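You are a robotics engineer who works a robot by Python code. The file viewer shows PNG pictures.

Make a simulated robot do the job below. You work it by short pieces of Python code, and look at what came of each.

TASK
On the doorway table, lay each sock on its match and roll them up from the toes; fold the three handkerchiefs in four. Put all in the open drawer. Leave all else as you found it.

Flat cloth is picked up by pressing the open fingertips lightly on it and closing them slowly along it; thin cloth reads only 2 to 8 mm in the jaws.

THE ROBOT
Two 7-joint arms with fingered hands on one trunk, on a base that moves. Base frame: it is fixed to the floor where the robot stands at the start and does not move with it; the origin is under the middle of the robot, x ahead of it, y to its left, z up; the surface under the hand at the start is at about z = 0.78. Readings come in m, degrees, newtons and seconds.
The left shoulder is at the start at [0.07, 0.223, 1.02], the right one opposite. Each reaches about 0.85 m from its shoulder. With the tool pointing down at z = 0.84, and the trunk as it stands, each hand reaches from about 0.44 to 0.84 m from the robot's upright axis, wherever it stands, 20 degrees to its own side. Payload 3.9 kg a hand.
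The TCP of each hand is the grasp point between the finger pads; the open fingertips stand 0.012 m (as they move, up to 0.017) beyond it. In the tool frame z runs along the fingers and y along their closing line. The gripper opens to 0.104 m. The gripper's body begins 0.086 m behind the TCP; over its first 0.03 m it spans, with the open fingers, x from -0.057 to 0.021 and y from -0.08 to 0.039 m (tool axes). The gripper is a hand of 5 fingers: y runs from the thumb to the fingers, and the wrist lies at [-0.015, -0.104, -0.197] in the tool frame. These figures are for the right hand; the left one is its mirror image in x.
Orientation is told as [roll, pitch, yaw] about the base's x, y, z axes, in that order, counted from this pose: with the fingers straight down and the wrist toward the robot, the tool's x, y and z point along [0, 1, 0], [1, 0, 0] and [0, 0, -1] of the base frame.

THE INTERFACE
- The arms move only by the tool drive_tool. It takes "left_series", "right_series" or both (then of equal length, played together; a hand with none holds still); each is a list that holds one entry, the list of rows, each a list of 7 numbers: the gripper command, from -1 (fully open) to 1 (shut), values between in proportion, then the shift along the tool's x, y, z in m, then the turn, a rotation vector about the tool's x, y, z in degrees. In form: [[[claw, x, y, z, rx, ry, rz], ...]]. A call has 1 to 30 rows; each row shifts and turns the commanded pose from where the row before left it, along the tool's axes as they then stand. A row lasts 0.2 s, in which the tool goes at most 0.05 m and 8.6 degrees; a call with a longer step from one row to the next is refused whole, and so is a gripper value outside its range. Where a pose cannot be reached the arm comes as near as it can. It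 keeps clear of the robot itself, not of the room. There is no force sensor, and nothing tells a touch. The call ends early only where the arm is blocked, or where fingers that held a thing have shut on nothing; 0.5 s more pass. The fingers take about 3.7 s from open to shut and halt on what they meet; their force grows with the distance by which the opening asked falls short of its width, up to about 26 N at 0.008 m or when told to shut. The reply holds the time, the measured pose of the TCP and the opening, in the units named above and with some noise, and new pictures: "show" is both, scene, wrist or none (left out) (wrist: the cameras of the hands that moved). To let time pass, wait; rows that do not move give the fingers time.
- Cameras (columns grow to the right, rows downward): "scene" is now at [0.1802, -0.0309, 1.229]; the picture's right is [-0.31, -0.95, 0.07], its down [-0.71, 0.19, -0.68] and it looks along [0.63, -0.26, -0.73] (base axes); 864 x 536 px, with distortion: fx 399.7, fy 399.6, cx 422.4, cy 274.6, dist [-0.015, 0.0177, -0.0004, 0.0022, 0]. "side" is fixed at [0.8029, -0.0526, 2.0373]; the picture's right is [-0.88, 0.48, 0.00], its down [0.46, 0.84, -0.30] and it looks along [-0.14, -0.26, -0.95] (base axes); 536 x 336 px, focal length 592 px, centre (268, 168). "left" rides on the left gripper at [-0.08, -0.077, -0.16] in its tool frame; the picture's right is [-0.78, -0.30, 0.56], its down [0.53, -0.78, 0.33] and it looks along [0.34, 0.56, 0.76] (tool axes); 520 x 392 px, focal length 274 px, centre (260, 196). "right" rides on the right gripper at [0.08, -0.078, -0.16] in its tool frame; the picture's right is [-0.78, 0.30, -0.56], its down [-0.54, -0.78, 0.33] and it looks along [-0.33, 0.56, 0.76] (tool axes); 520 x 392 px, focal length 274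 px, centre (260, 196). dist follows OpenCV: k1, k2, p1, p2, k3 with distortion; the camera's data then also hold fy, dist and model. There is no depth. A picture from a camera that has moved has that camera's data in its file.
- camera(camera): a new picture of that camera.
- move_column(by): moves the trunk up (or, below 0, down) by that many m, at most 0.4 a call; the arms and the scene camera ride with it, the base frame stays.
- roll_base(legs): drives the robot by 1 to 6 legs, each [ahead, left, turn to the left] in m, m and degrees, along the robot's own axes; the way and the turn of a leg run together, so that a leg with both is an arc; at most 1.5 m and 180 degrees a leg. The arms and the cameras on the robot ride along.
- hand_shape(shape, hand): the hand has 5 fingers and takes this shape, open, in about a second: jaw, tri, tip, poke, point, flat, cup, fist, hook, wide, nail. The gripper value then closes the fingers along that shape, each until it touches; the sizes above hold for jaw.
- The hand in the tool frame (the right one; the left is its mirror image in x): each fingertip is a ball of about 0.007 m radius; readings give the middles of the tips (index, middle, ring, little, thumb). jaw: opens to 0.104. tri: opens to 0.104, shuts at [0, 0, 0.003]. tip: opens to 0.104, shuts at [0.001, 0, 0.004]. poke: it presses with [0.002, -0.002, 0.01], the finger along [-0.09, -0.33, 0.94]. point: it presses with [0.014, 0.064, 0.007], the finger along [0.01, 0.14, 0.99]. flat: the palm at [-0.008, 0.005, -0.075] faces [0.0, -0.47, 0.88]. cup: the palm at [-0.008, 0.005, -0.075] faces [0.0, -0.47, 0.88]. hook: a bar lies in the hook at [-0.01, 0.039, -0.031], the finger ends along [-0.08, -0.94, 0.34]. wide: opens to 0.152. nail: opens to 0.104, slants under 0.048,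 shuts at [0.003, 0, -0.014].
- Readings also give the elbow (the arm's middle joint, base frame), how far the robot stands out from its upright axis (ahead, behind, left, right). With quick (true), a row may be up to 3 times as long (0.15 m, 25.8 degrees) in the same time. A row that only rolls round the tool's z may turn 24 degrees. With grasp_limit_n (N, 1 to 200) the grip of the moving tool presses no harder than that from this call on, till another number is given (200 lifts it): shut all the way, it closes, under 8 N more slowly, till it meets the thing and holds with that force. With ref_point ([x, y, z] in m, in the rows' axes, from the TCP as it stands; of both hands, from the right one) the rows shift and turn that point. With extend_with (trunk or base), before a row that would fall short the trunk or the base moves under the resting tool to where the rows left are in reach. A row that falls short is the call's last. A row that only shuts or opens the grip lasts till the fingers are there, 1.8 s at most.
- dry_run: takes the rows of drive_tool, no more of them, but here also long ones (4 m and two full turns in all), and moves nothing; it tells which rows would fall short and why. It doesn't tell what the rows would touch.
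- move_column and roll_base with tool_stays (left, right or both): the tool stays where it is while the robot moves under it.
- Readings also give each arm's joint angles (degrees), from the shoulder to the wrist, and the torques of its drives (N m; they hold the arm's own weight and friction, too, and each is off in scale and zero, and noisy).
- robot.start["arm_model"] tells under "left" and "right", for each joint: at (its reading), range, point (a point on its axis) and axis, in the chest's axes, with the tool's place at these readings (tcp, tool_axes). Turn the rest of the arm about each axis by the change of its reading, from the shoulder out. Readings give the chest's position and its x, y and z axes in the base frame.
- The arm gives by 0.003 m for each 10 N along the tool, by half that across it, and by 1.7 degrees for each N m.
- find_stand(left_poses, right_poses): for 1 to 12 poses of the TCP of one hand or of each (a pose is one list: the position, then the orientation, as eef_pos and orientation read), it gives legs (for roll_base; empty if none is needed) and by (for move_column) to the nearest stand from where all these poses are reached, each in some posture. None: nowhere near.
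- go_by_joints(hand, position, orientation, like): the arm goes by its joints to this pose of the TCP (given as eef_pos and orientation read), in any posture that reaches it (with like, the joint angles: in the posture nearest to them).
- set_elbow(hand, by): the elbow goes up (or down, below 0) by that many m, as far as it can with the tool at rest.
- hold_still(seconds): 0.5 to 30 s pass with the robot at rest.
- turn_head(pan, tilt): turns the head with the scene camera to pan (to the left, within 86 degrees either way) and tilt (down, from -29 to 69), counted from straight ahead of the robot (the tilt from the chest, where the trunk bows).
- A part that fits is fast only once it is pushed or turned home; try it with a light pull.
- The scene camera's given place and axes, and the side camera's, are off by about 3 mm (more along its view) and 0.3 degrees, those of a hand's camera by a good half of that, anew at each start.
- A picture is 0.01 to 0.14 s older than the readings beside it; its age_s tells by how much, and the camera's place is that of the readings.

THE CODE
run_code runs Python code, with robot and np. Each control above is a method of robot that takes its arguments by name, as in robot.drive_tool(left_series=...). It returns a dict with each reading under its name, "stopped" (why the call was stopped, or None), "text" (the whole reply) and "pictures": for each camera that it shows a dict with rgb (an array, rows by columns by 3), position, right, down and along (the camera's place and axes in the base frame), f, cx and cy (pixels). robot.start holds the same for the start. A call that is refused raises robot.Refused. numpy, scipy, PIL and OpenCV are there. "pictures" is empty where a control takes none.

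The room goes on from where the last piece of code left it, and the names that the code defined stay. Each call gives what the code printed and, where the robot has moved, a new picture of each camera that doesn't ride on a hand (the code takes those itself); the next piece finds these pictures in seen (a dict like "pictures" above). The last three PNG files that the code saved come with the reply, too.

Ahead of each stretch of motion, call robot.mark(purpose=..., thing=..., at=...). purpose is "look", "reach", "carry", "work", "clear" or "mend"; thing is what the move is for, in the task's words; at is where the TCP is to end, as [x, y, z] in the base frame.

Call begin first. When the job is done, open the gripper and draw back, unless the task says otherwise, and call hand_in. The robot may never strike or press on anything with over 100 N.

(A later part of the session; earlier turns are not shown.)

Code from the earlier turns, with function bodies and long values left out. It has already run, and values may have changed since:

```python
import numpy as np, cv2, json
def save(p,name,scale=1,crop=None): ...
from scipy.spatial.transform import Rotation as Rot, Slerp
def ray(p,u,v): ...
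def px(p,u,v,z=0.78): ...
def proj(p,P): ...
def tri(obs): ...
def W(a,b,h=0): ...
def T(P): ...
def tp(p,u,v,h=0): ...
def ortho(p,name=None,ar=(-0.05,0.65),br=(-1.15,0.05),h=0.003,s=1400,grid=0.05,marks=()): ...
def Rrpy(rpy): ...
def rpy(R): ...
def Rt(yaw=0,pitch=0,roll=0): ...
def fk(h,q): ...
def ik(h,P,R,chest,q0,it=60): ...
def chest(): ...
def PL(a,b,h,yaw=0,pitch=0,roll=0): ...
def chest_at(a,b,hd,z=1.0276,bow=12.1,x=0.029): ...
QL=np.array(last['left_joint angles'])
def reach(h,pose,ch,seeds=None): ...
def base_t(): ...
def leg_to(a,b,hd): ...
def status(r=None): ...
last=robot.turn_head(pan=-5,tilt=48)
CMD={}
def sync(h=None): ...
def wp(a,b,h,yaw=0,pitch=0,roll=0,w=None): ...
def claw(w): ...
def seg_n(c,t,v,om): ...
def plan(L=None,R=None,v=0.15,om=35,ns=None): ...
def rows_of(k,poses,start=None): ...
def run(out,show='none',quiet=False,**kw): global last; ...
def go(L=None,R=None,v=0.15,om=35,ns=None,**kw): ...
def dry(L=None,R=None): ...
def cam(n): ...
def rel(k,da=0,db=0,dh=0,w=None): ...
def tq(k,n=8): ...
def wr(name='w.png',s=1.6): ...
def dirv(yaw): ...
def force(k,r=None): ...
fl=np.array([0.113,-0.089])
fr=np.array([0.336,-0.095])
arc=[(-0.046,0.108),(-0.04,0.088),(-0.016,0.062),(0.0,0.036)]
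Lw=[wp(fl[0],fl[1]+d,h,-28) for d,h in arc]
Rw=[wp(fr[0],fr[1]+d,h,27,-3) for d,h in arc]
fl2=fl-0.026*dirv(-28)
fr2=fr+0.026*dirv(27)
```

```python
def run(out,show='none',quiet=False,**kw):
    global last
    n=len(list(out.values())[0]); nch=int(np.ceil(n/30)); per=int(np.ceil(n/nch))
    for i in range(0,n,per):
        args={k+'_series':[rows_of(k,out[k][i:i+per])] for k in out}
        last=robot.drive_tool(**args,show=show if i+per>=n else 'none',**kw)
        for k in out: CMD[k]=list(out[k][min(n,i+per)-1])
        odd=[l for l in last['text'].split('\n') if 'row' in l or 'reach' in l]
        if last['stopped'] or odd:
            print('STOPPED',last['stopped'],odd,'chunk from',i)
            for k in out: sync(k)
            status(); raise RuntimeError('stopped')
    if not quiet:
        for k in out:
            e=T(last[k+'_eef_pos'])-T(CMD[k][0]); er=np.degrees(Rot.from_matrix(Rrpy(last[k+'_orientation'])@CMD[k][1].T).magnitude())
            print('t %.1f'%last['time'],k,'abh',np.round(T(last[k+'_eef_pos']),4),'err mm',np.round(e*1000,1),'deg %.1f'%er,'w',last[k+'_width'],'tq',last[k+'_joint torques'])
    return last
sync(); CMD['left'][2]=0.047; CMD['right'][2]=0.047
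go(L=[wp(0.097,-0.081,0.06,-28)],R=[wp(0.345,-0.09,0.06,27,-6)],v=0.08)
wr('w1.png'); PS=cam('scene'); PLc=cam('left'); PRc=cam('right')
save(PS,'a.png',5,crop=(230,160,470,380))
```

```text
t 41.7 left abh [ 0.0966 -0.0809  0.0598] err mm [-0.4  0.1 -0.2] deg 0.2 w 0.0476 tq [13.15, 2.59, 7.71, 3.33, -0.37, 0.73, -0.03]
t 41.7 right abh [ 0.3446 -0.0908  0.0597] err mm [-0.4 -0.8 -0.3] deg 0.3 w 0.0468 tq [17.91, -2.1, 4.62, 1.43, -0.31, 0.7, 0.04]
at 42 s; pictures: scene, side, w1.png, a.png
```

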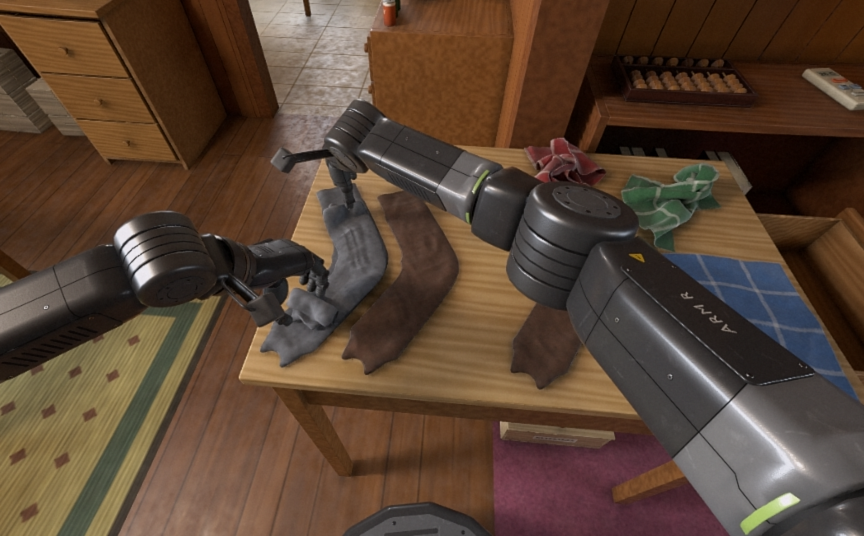

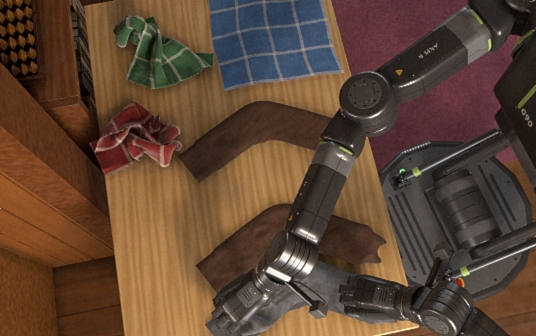

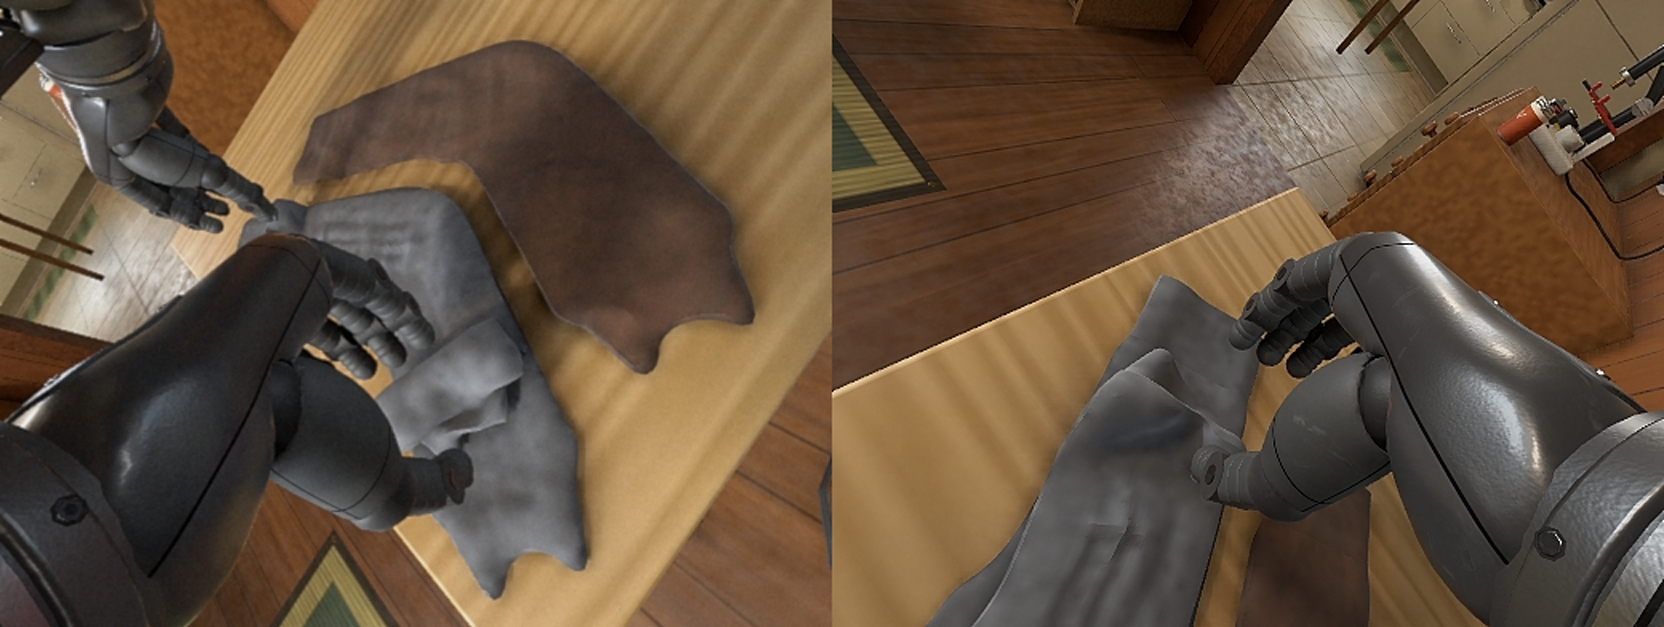

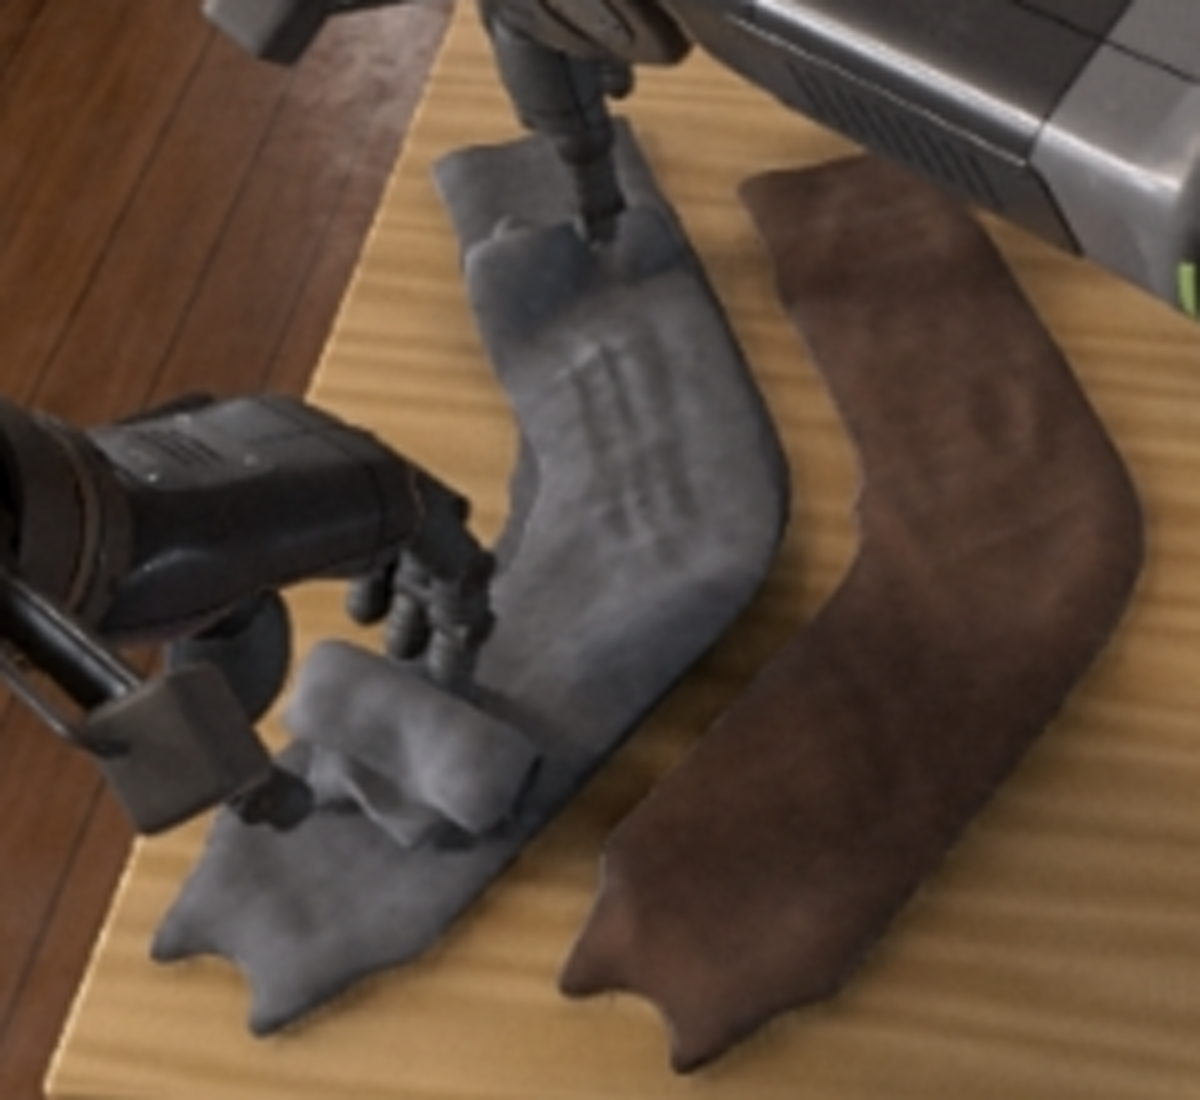

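```python
def tt(*obs):
    X,e=tri(obs); print(np.round(T(X),4),np.round(np.array(e)*1000,1)); return T(X)
sc=lambda u,v:(PS,230+u/5,160+v/5)
tt(sc(412,846),(PLc,505/1.6,421/1.6)); tt(sc(355,797),(PLc,465/1.6,432/1.6)); tt(sc(540,755),(PLc,497/1.6,320/1.6))
tt(sc(260,1033),(PLc,585/1.6,569/1.6)); tt(sc(155,955),(PLc,495/1.6,597/1.6))
tt(sc(437,165),(PRc,(1165-832)/1.6,277/1.6)); tt(sc(508,218),(PRc,(1163-832)/1.6,350/1.6))
save(PLc,'a.png',5,crop=(210,170,390,390)); save(PRc,'b.png',5,crop=(130,150,330,370))
```

```text
[ 0.0787 -0.0885  0.0175] [0.3 0.3]
[ 0.0787 -0.0775  0.0453] [0. 0.]
[ 0.101  -0.1272  0.039 ] [0.7 0.7]
[ 0.0172 -0.0592  0.0123] [1.1 1.1]
[ 0.0408 -0.0191  0.0072] [1.8 1.8]
[ 0.385  -0.0209  0.019 ] [0.2 0.2]
[ 0.3572 -0.0551  0.0177] [1.3 1.3]
at 42 s; pictures: a.png, b.png
```

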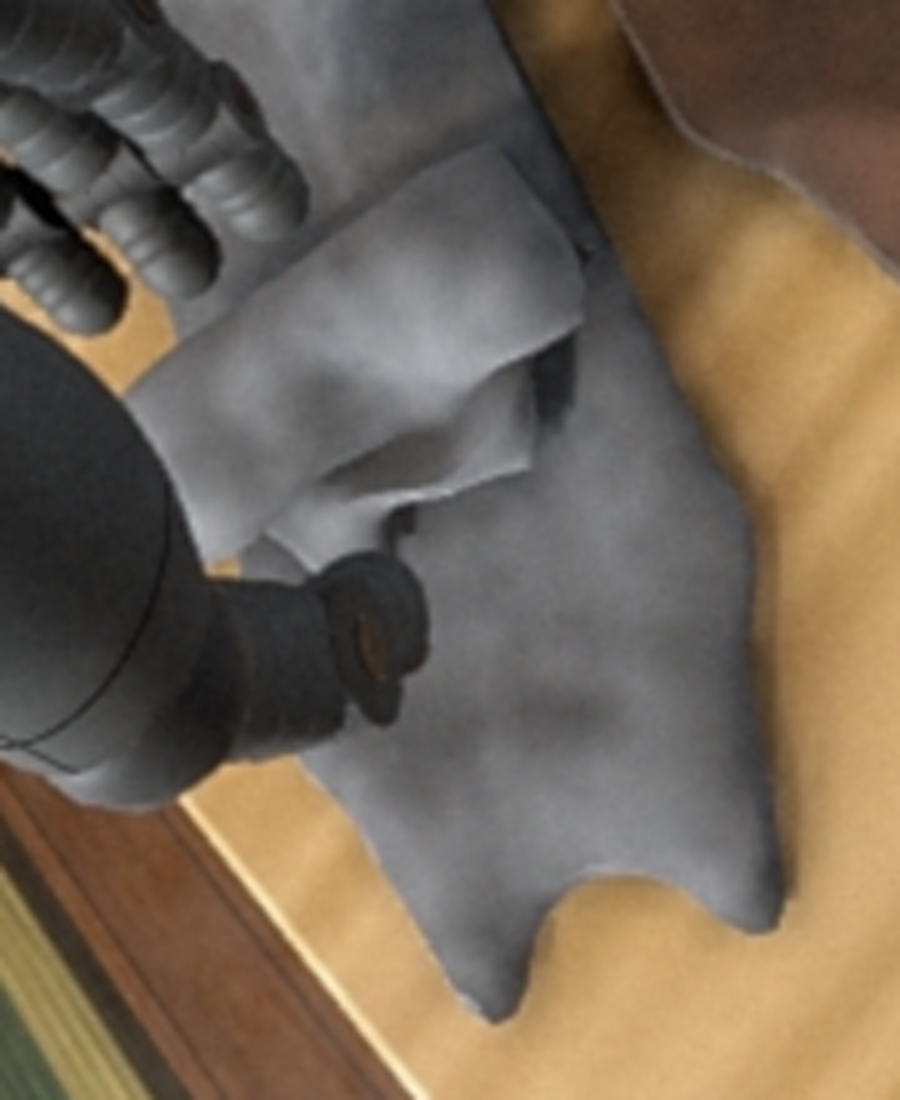

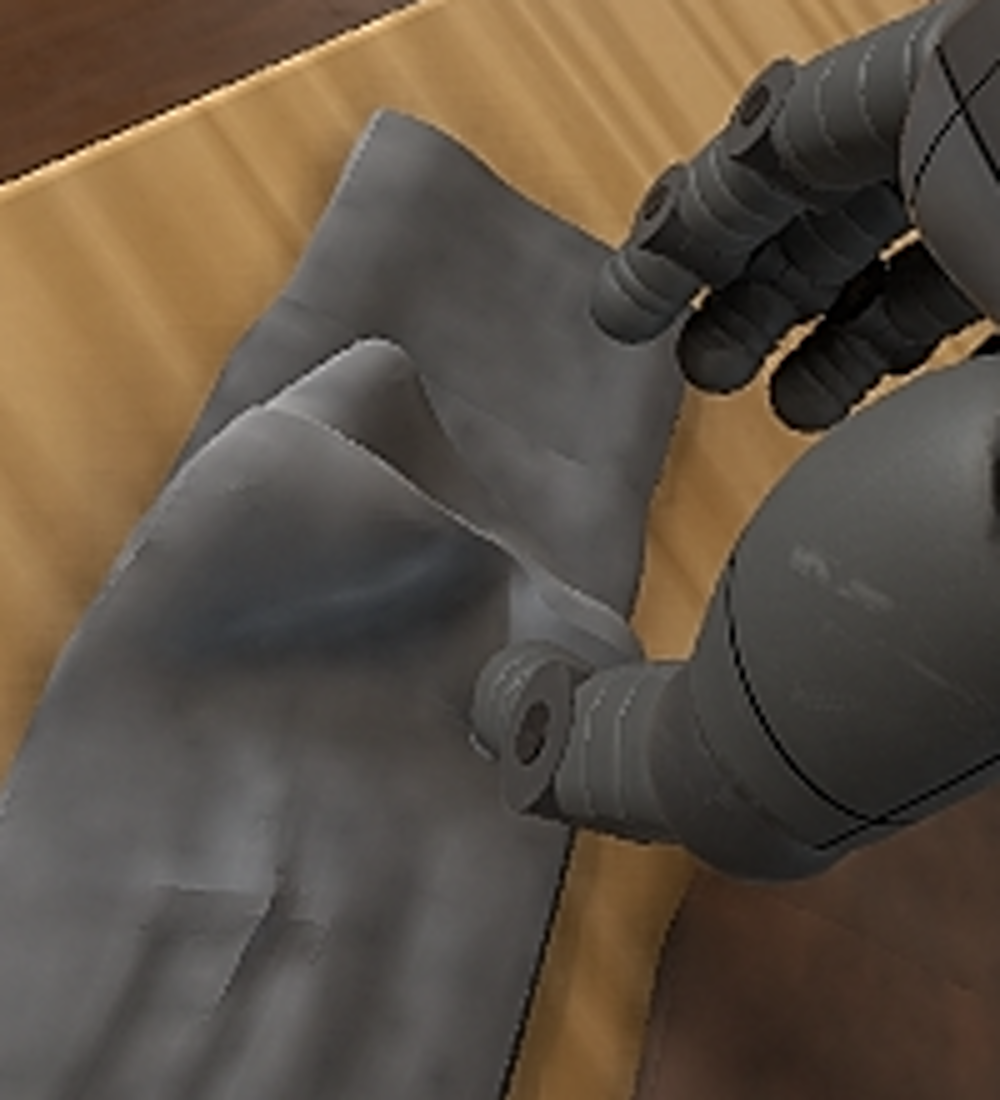

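```python
def chest_now_at(a,b,hd): return chest_at(a,b,hd,z=1.1334,bow=4.3,x=-0.0093)
for st in [(-0.32,-0.29,10),(-0.28,-0.29,10),(-0.26,-0.29,10),(-0.26,-0.29,5)]:
    ch=chest_now_at(*st); print(st)
    for h,a,b,y in (('left',0.092,-0.453,-28),('left',0.06,-0.065,-28),('right',0.36,-0.083,27),('right',0.36,-0.46,27)):
        q,e,el=reach(h,(a,b,0.015,y),ch,seeds=[last[h+'_joint angles'],QL]); print(' ',h,np.round(q),round(e,4),np.round(T(el),2))
```

```text
(-0.32, -0.29, 10)
  left [ 59. -11. -82.  86.  24. -77.  53.] 0.0 [-0.06 -0.1   0.17]
  left [ 53.  57. -69. 122.  47. -56.  29.] 0.0001 [-0.23  0.22  0.23]
  right [ 80. -20. -84.   8.  66. -40.  17.] 0.0171 [ 0.01 -0.32  0.28]
  right [ 73.  44. -79.  68.  71. -44.  10.] 0.0 [ 0.02 -0.67  0.26]
(-0.28, -0.29, 10)
  left [ 57. -10. -84.  93.  21. -83.  57.] 0.0 [-0.03 -0.09  0.16]
  left [ 49.  62. -70. 130.  43. -55.  33.] 0.0 [-0.21  0.23  0.23]
  right [ 77. -12. -80.  29.  52. -49.  32.] 0.0 [ 0.07 -0.36  0.26]
  right [ 72.  50. -81.  81.  65. -44.  20.] 0.0001 [ 0.04 -0.7   0.27]
(-0.26, -0.29, 10)
  left [ 55. -10. -85.  96.  20. -85.  59.] 0.0 [-0.01 -0.09  0.15]
  left [ 48.  64. -70. 133.  40. -55.  35.] 0.0 [-0.21  0.24  0.24]
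  right [ 76.  -7. -82.  41.  48. -53.  40.] 0.0001 [ 0.1  -0.39  0.26]
  right [ 71.  53. -81.  86.  62. -45.  24.] 0.0002 [ 0.05 -0.71  0.27]
(-0.26, -0.29, 5)
  left [ 55.  -6. -84.  99.  19. -87.  61.] 0.0 [ 0.01 -0.09  0.15]
  left [ 44.  71. -69. 137.  37. -53.  41.] 0.0001 [-0.19  0.25  0.26]
  right [ 77. -18. -81.  27.  51. -48.  32.] 0.0001 [ 0.07 -0.36  0.26]
  right [ 72.  45. -81.  81.  64. -46.  20.] 0.0 [ 0.04 -0.7   0.26]
at 42 s; pictures: none, as the robot has not moved
```

```python
rc=lambda u,v:(PRc,130+u/5,150+v/5)
tt(sc(490,240),rc(265,408)); 
for uv in [(400,470),(500,550),(640,640)]: print(tp(*rc(*uv),h=0.035),tp(*rc(*uv),h=0.045))
for uv in [(560,225),(650,205)]: print(tp(*sc(*uv),h=0.035),tp(*sc(*uv),h=0.045))
robot.mark(purpose='mend',thing='grey sock',at=list(W(0.116,-0.092,0.014)))
last=robot.roll_base(legs=[leg_to(-0.275,-0.29,10)],tool_stays='both'); status(); print(base_t()); sync()
```

```text
[ 0.3257 -0.0557  0.0336] [3.9 3.9]
[ 0.3338 -0.0715  0.035 ] [ 0.3277 -0.0709  0.045 ]
[ 0.3396 -0.0902  0.035 ] [ 0.3331 -0.0886  0.045 ]
[ 0.3505 -0.1156  0.035 ] [ 0.3435 -0.1125  0.045 ]
[ 0.3381 -0.0834  0.035 ] [ 0.3275 -0.0871  0.045 ]
[ 0.3522 -0.1154  0.035 ] [ 0.3413 -0.1185  0.045 ]
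t 43.7 stopped None
left abh [ 0.0971 -0.0802  0.0595] rpy [  0.2  -0.1 -27.9] w 0.0476 q [58.0, 57.0, -68.1, 128.5, 49.7, -62.4, 33.2] tq [11.71, 3.47, 7.39, 3.89, -0.45, 0.69, 0.01]
right abh [ 0.3446 -0.0909  0.0598] rpy [ 0.  -5.6 26.9] w 0.0468 q [79.3, 0.0, -83.7, 57.0, 42.6, -55.9, 50.2] tq [17.65, -1.82, 6.21, 1.84, -0.53, 0.49, 0.1]
[-0.27332117 -0.29074587  9.9       ]
at 44 s; pictures: scene, side
```

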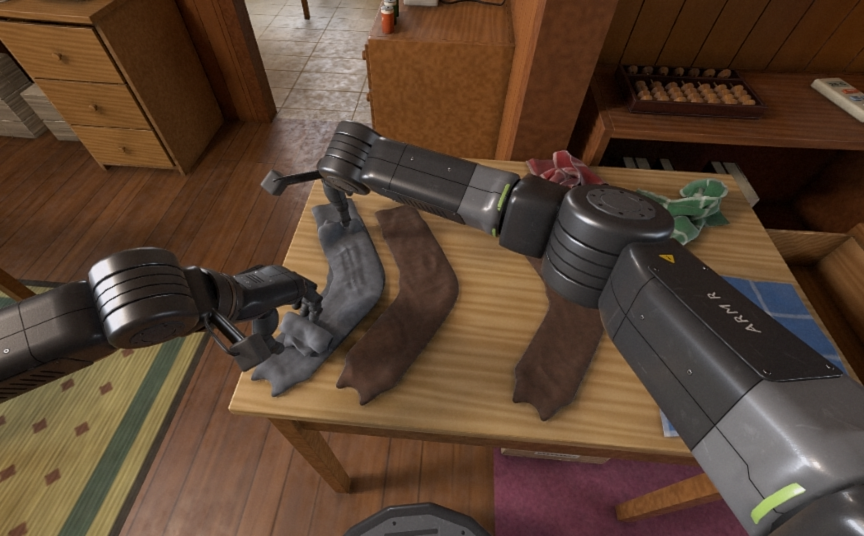

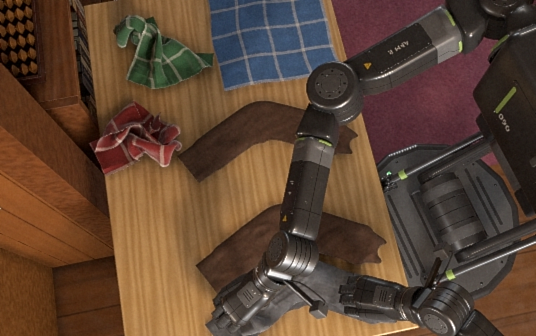

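```python
A_L=np.array([0.117,-0.0925]); A_R=np.array([0.321,-0.088])
go(L=[wp(*A_L,0.058,-28,w=0.036),wp(*A_L,0.013,-28)],R=[wp(*A_R,0.058,27,w=0.036),wp(*A_R,0.0125,27)],v=[0.06,0.05])
wr('w1.png'); save(cam('scene'),'a.png',5,crop=(220,180,460,410))
```

```text
t 45.6 left abh [ 0.1168 -0.0932  0.0153] err mm [-0.2 -0.7  2.3] deg 0.3 w 0.0364 tq [10.03, 2.93, 5.97, 3.43, -0.19, 0.53, -0.1]
t 45.6 right abh [ 0.3209 -0.0878  0.0152] err mm [-0.1  0.2  2.7] deg 0.2 w 0.0372 tq [14.27, -2.41, 4.69, 1.25, 0.04, 0.31, 0.02]
at 46 s; pictures: scene, side, w1.png, a.png
```

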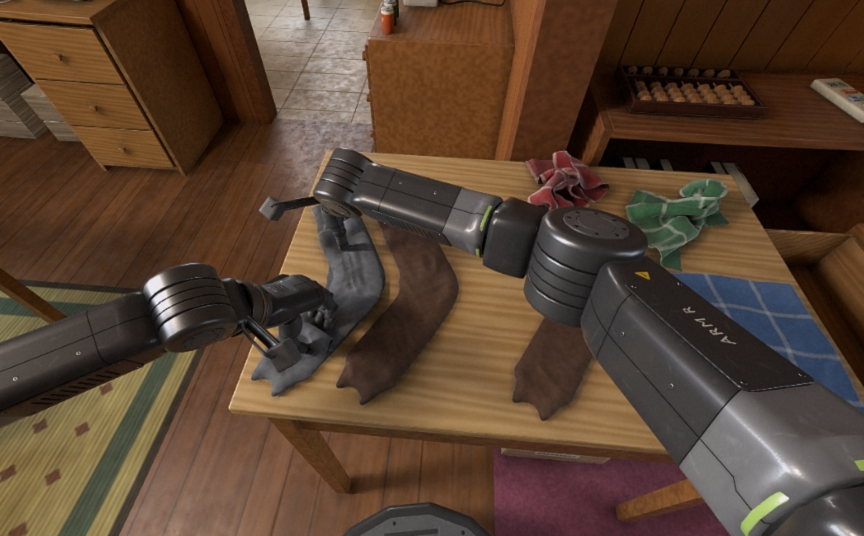

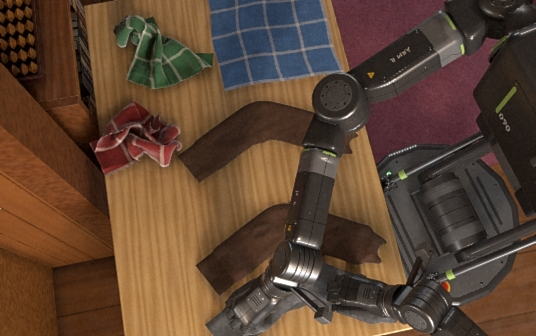

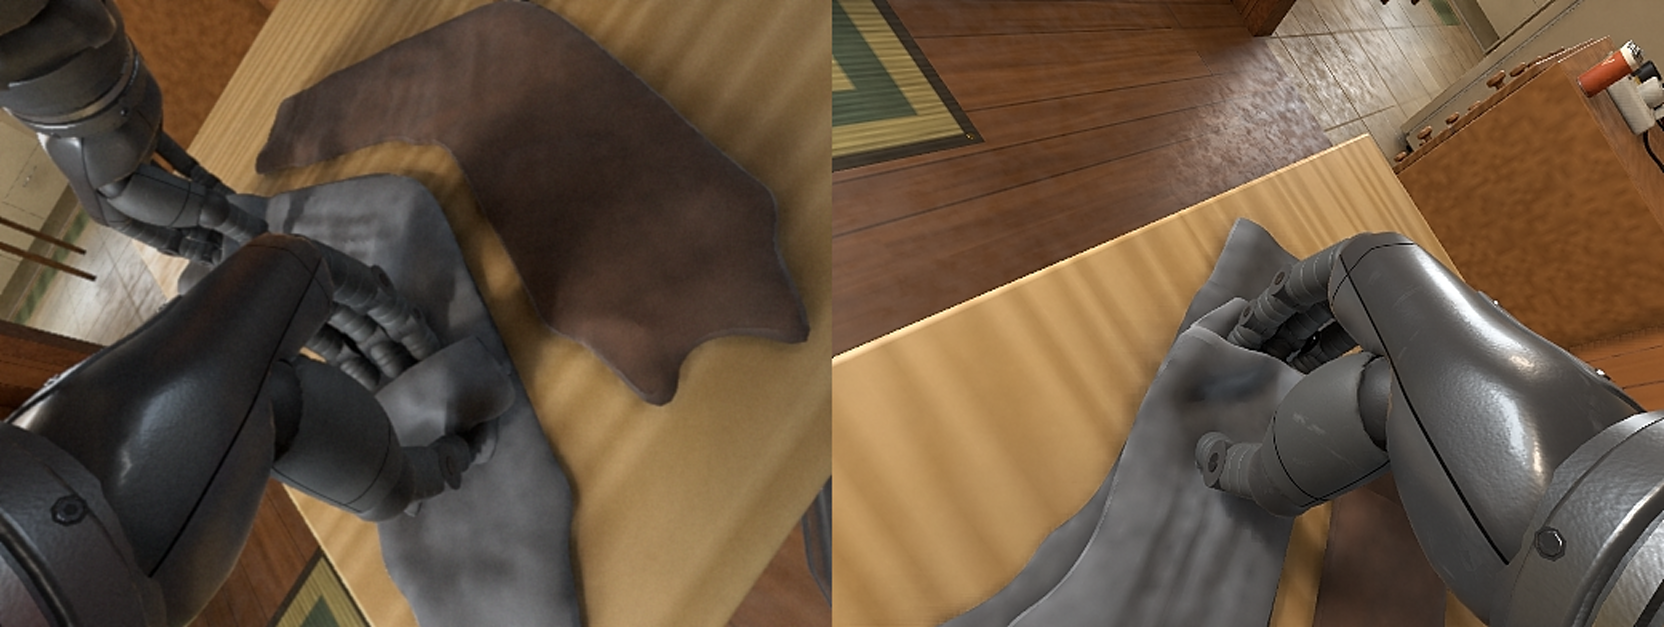

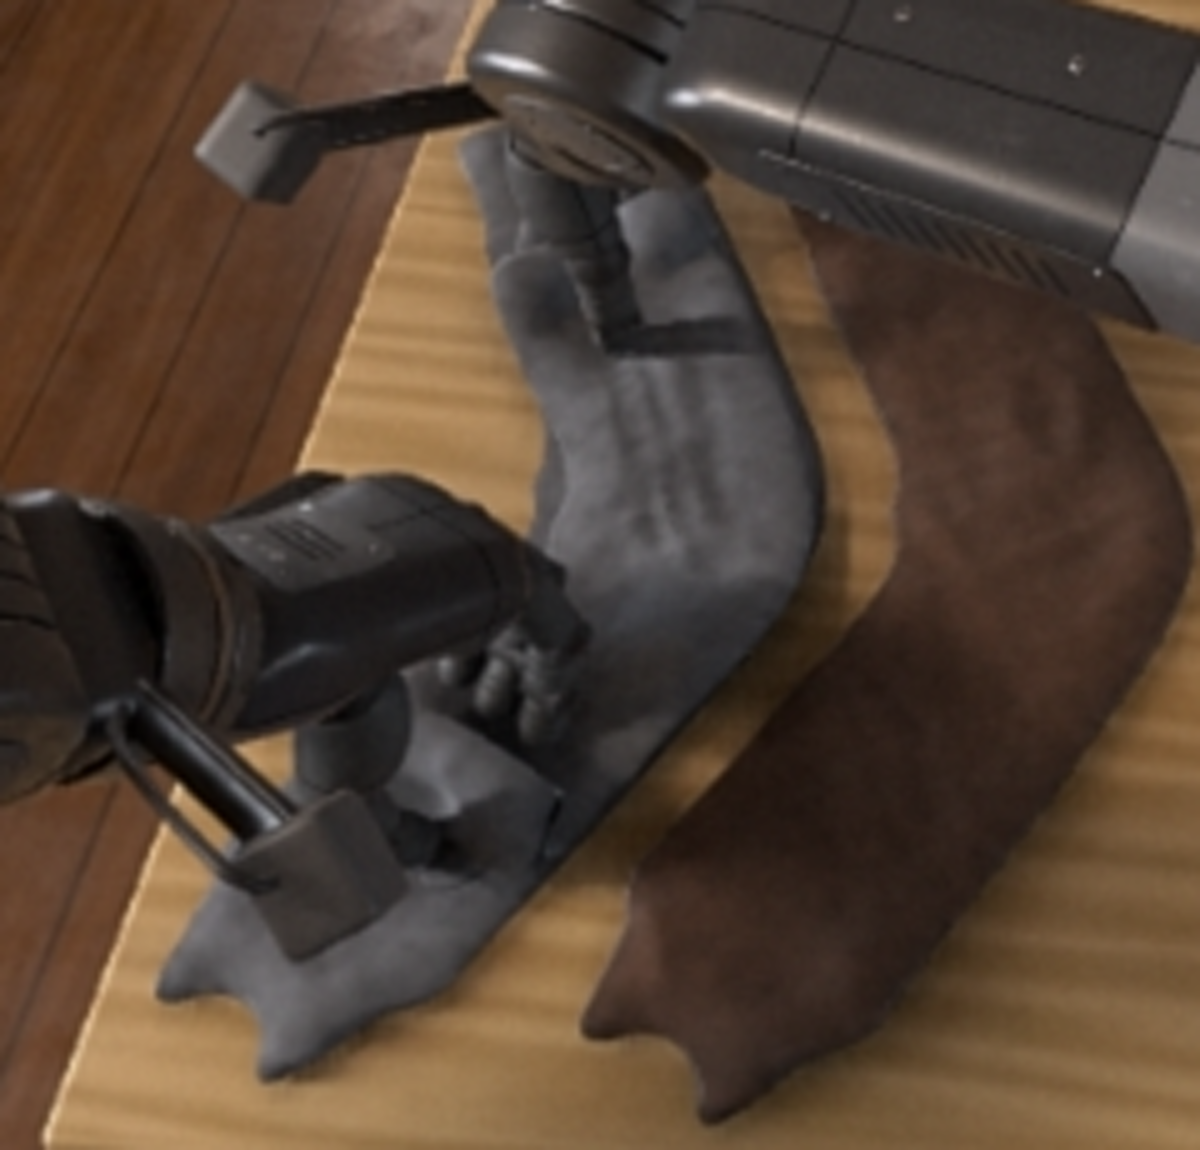

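```python
B_L=A_L-0.029*dirv(-28); B_R=A_R+0.029*dirv(27)
go(L=[wp(*B_L,0.013,-28,w=0.094)],R=[wp(*B_R,0.0125,27,w=0.094)],ns=[14])
wr('w1.png'); save(cam('scene'),'a.png',5,crop=(220,180,460,410))
```

```text
t 48.8 left abh [ 0.0913 -0.0791  0.0141] err mm [-0.1 -0.2  1.1] deg 0.4 w 0.0956 tq [10.05, 4.99, 6.17, 3.83, -0.09, 0.26, -0.08]
t 48.8 right abh [ 0.3469 -0.0739  0.014 ] err mm [0.  0.9 1.5] deg 0.2 w 0.0956 tq [15.76, -2.52, 3.85, 1.04, -0.19, 0.36, 0.02]
at 49 s; pictures: scene, side, w1.png, a.png
```

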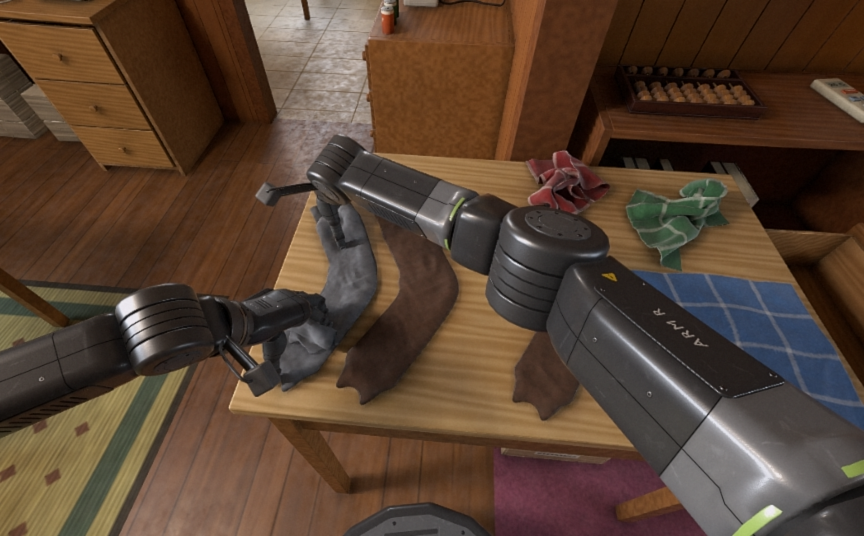

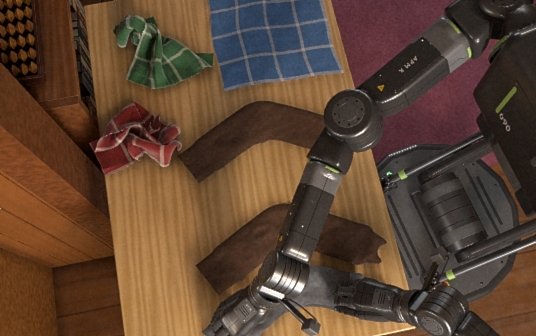

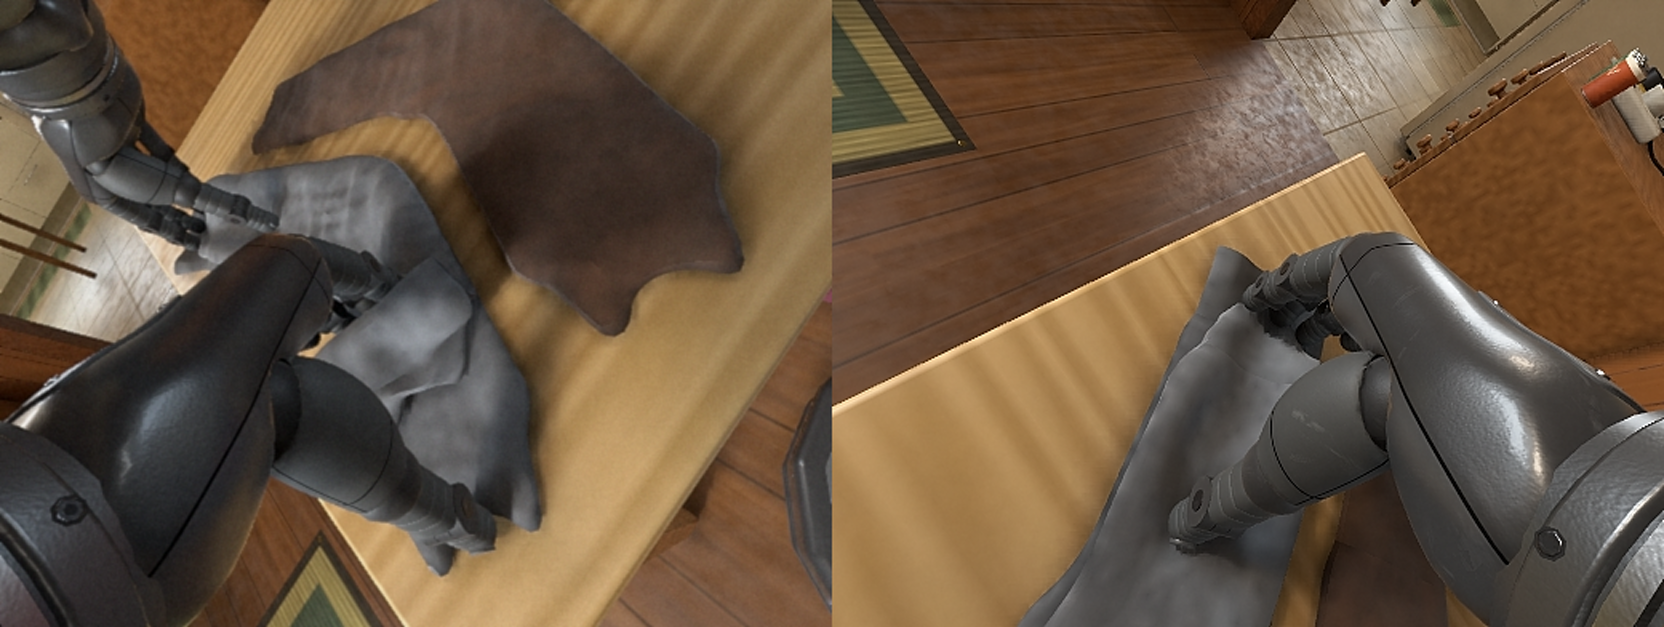

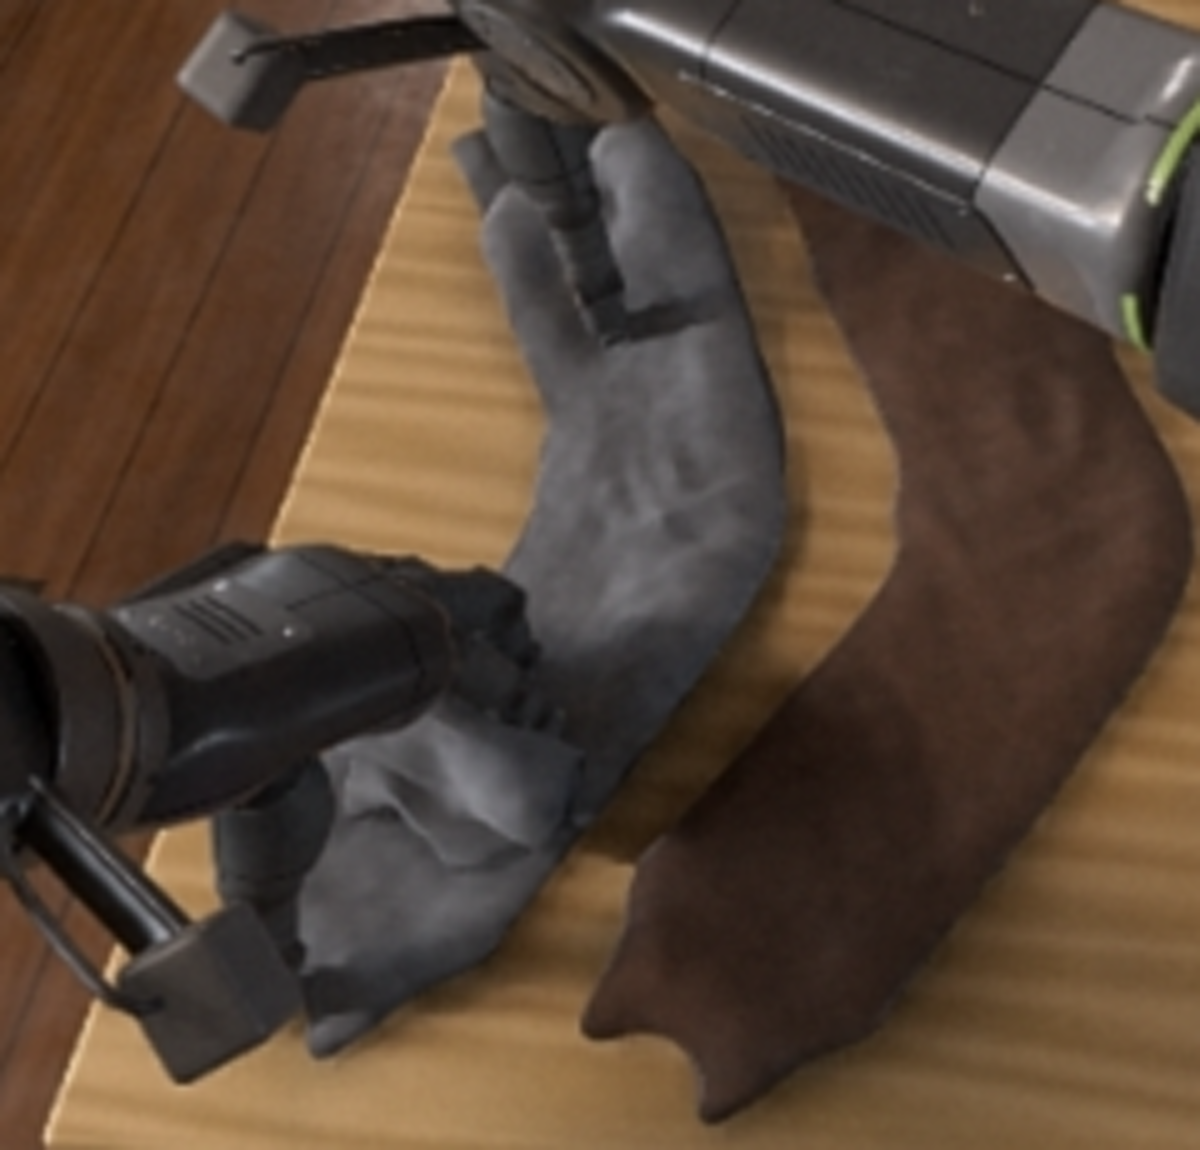

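```python
go(L=[wp(*B_L,0.03,-28),wp(0.078,-0.07,0.065,-28,w=0.05)],R=[wp(*B_R,0.03,27),wp(0.36,-0.068,0.065,27,-4,w=0.05)],v=0.08)
PS=cam('scene'); PLc=cam('left'); PRc=cam('right')
save(PS,'a.png',5,crop=(220,180,460,410)); save(PLc,'b.png',5,crop=(180,130,380,370)); save(PRc,'c.png',5,crop=(130,140,330,380))
```

```text
t 52.6 left abh [ 0.0776 -0.0695  0.0657] err mm [-0.4  0.5  0.7] deg 0.1 w 0.05 tq [9.91, 4.65, 7.26, 3.55, -0.38, 0.79, -0.06]
t 52.6 right abh [ 0.3604 -0.0678  0.0652] err mm [0.4 0.2 0.2] deg 0.3 w 0.05 tq [17.5, -2.0, 5.15, 1.64, -0.42, 0.6, 0.09]
at 53 s; pictures: scene, side, a.png, b.png, c.png
```

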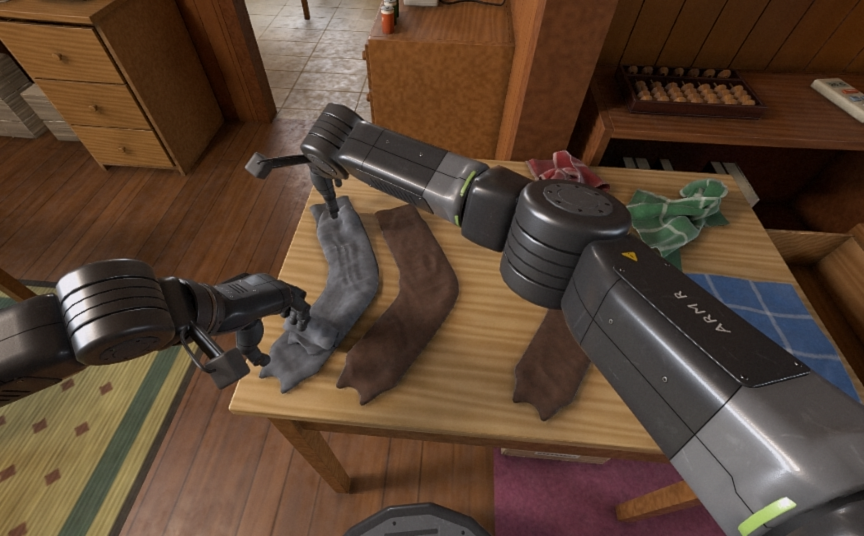

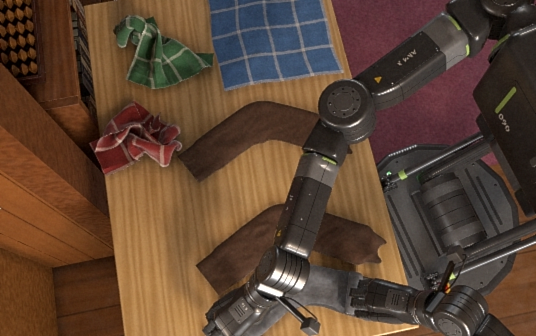

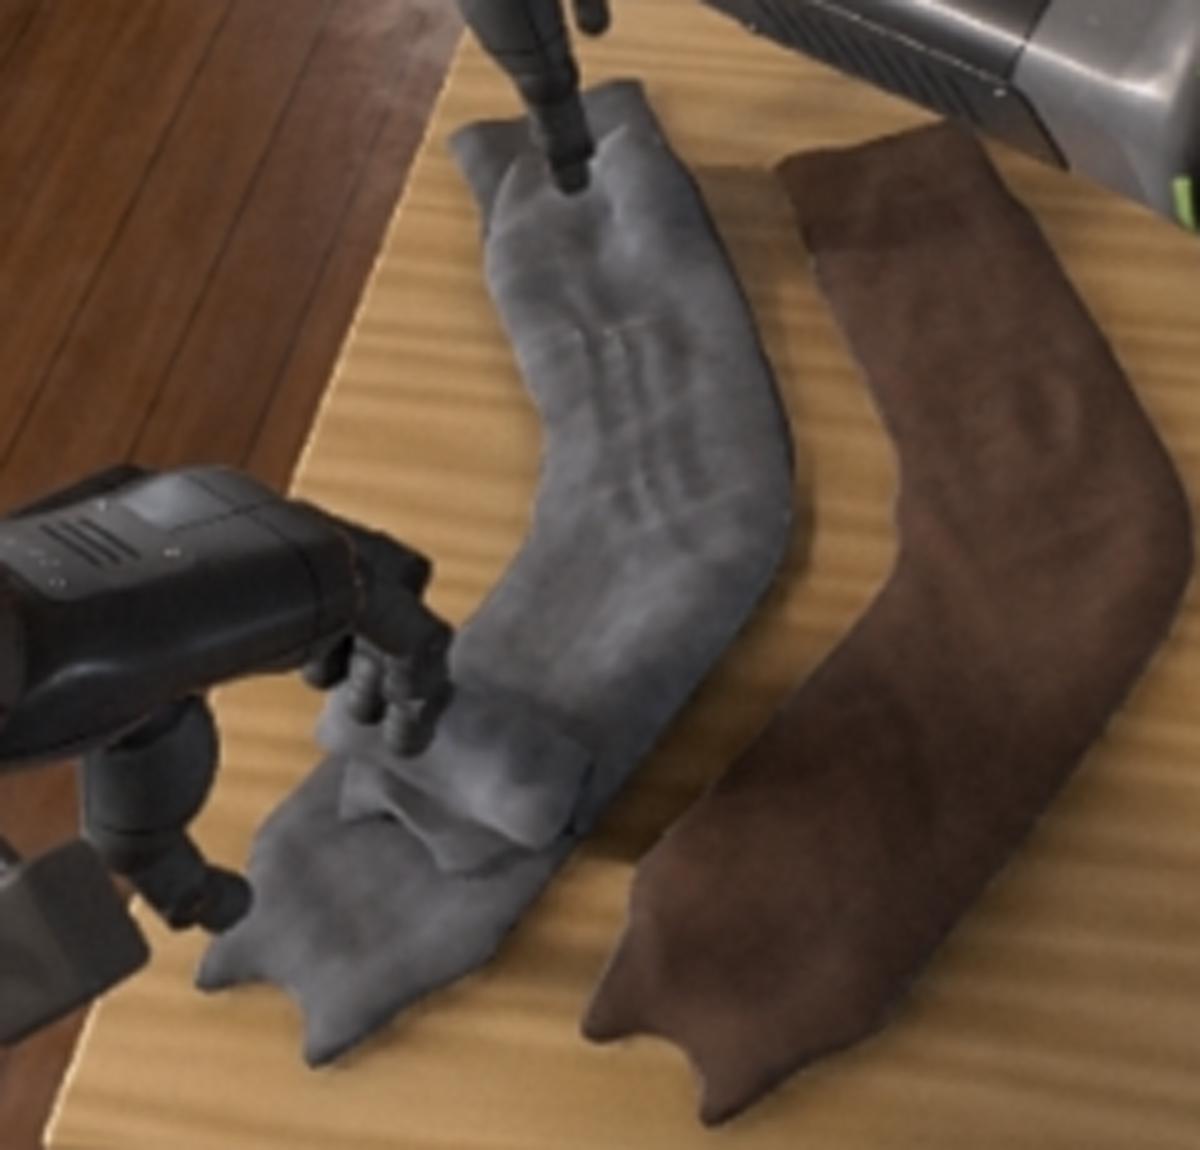

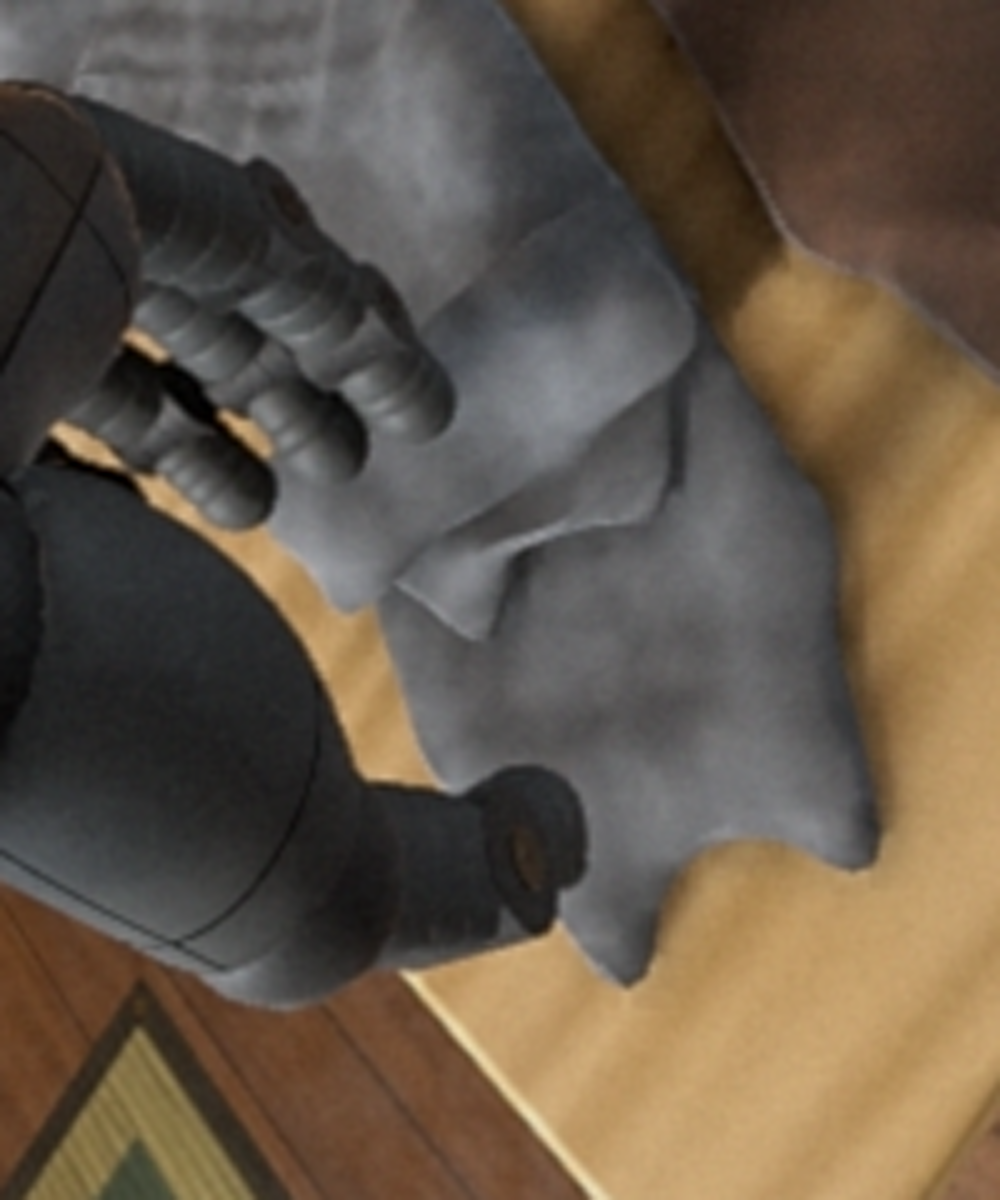

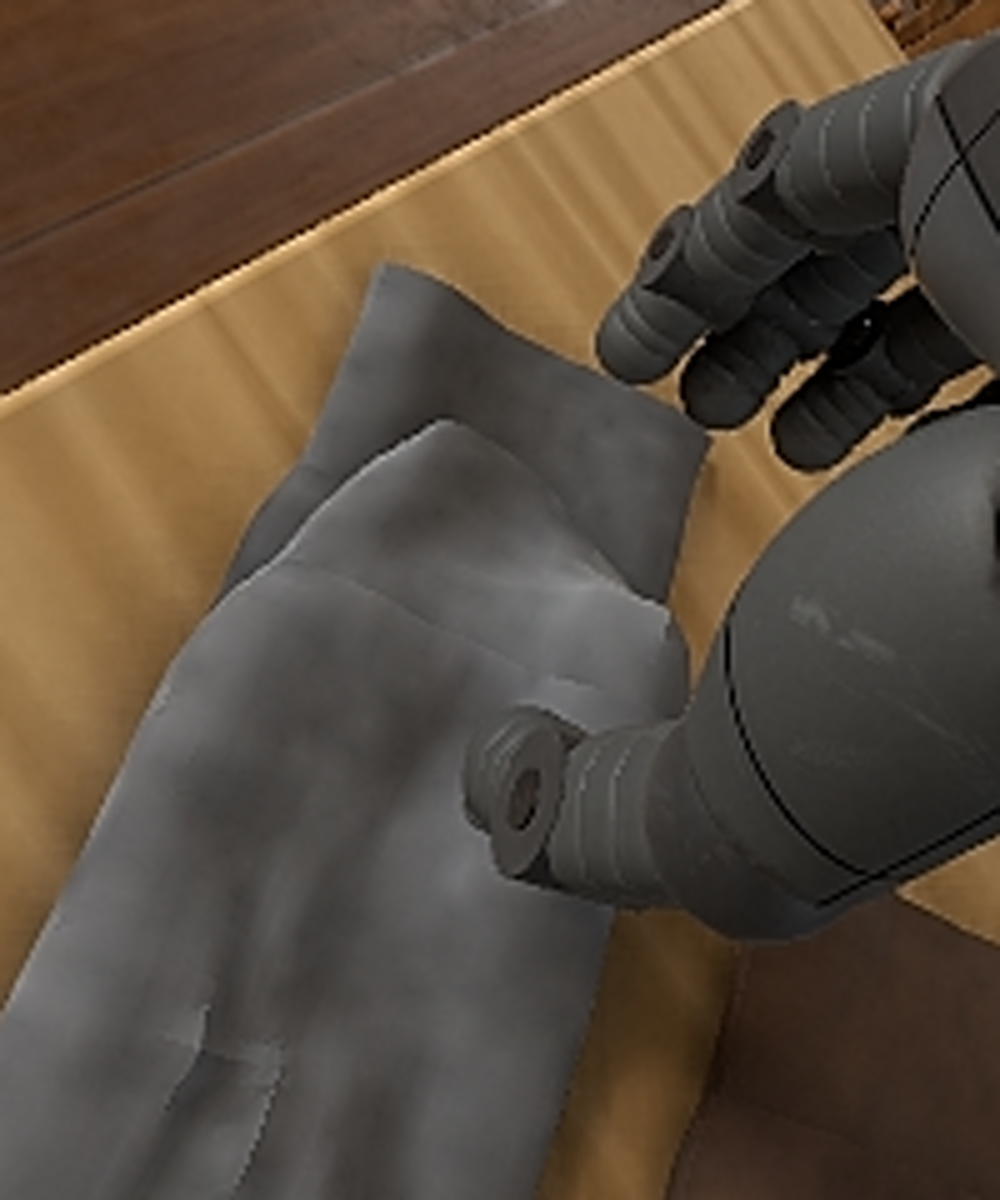

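```python
sc=lambda u,v:(PS,220+u/5,180+v/5); lc=lambda u,v:(PLc,180+u/5,130+v/5); rc=lambda u,v:(PRc,130+u/5,140+v/5)
print('upper ears, notch'); tt(sc(342,818),lc(485,640)); tt(sc(448,870),lc(645,522)); tt(sc(392,812),lc(525,548)); tt(sc(345,760),lc(395,583))
print('ruck'); tt(sc(535,850),lc(692,345)); tt(sc(590,760),lc(625,195)); tt(sc(320,745),lc(345,610))
print('lower toe'); tt(sc(200,985),lc(630,985)); tt(sc(315,1063),lc(868,865)); tt(sc(280,985),lc(730,840))
print('cuffs'); tt(sc(450,138),rc(385,267)); tt(sc(640,82),rc(710,440)); tt(sc(520,155),rc(442,420)); tt(sc(627,128),rc(668,610))
```

```text
upper ears, notch
[ 0.0938 -0.0587  0.0201] [1.3 1.3]
[ 0.0839 -0.0916  0.0128] [0.7 0.7]
[ 0.0917 -0.077   0.03  ] [1.7 1.7]
[ 0.1081 -0.0583  0.0308] [0.8 0.8]
ruck
[ 0.0851 -0.1207  0.0296] [0.3 0.3]
[ 0.1064 -0.135   0.0421] [2.6 2.6]
[ 0.1123 -0.0495  0.0322] [0.2 0.2]
lower toe
[ 0.0351 -0.0387  0.0328] [0.1 0.1]
[ 0.0228 -0.0701  0.0148] [0.2 0.2]
[ 0.0304 -0.067   0.0482] [0.5 0.5]
cuffs
[ 0.3905 -0.013   0.0163] [0.6 0.6]
[ 0.4381 -0.078   0.0081] [0.8 0.8]
[ 0.383  -0.0419  0.0156] [1.7 1.7]
[ 0.382  -0.0884  0.0362] [0. 0.]
at 53 s; pictures: none, as the robot has not moved
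```

```python
N=np.array([0.093,-0.080]); d=dirv(-28)
go(L=[wp(*(N-0.022*d),0.045,-28,-20,w=0.03),wp(*(N-0.016*d),0.03,-28,-20),wp(*(N+0.0*d),0.023,-28,-20)],v=[0.06,0.04,0.04])
PS=cam('scene'); PLc=cam('left')
save(PS,'a.png',6,crop=(230,280,380,410)); save(PLc,'b.png',5,crop=(180,130,380,370))
```

```text
t 55.0 left abh [ 0.0927 -0.0794  0.0232] err mm [-0.3  0.6  0.2] deg 0.1 w 0.0316 tq [8.01, 5.84, 6.7, 4.93, -0.58, 0.89, -0.01]
at 55 s; pictures: scene, side, a.png, b.png
```

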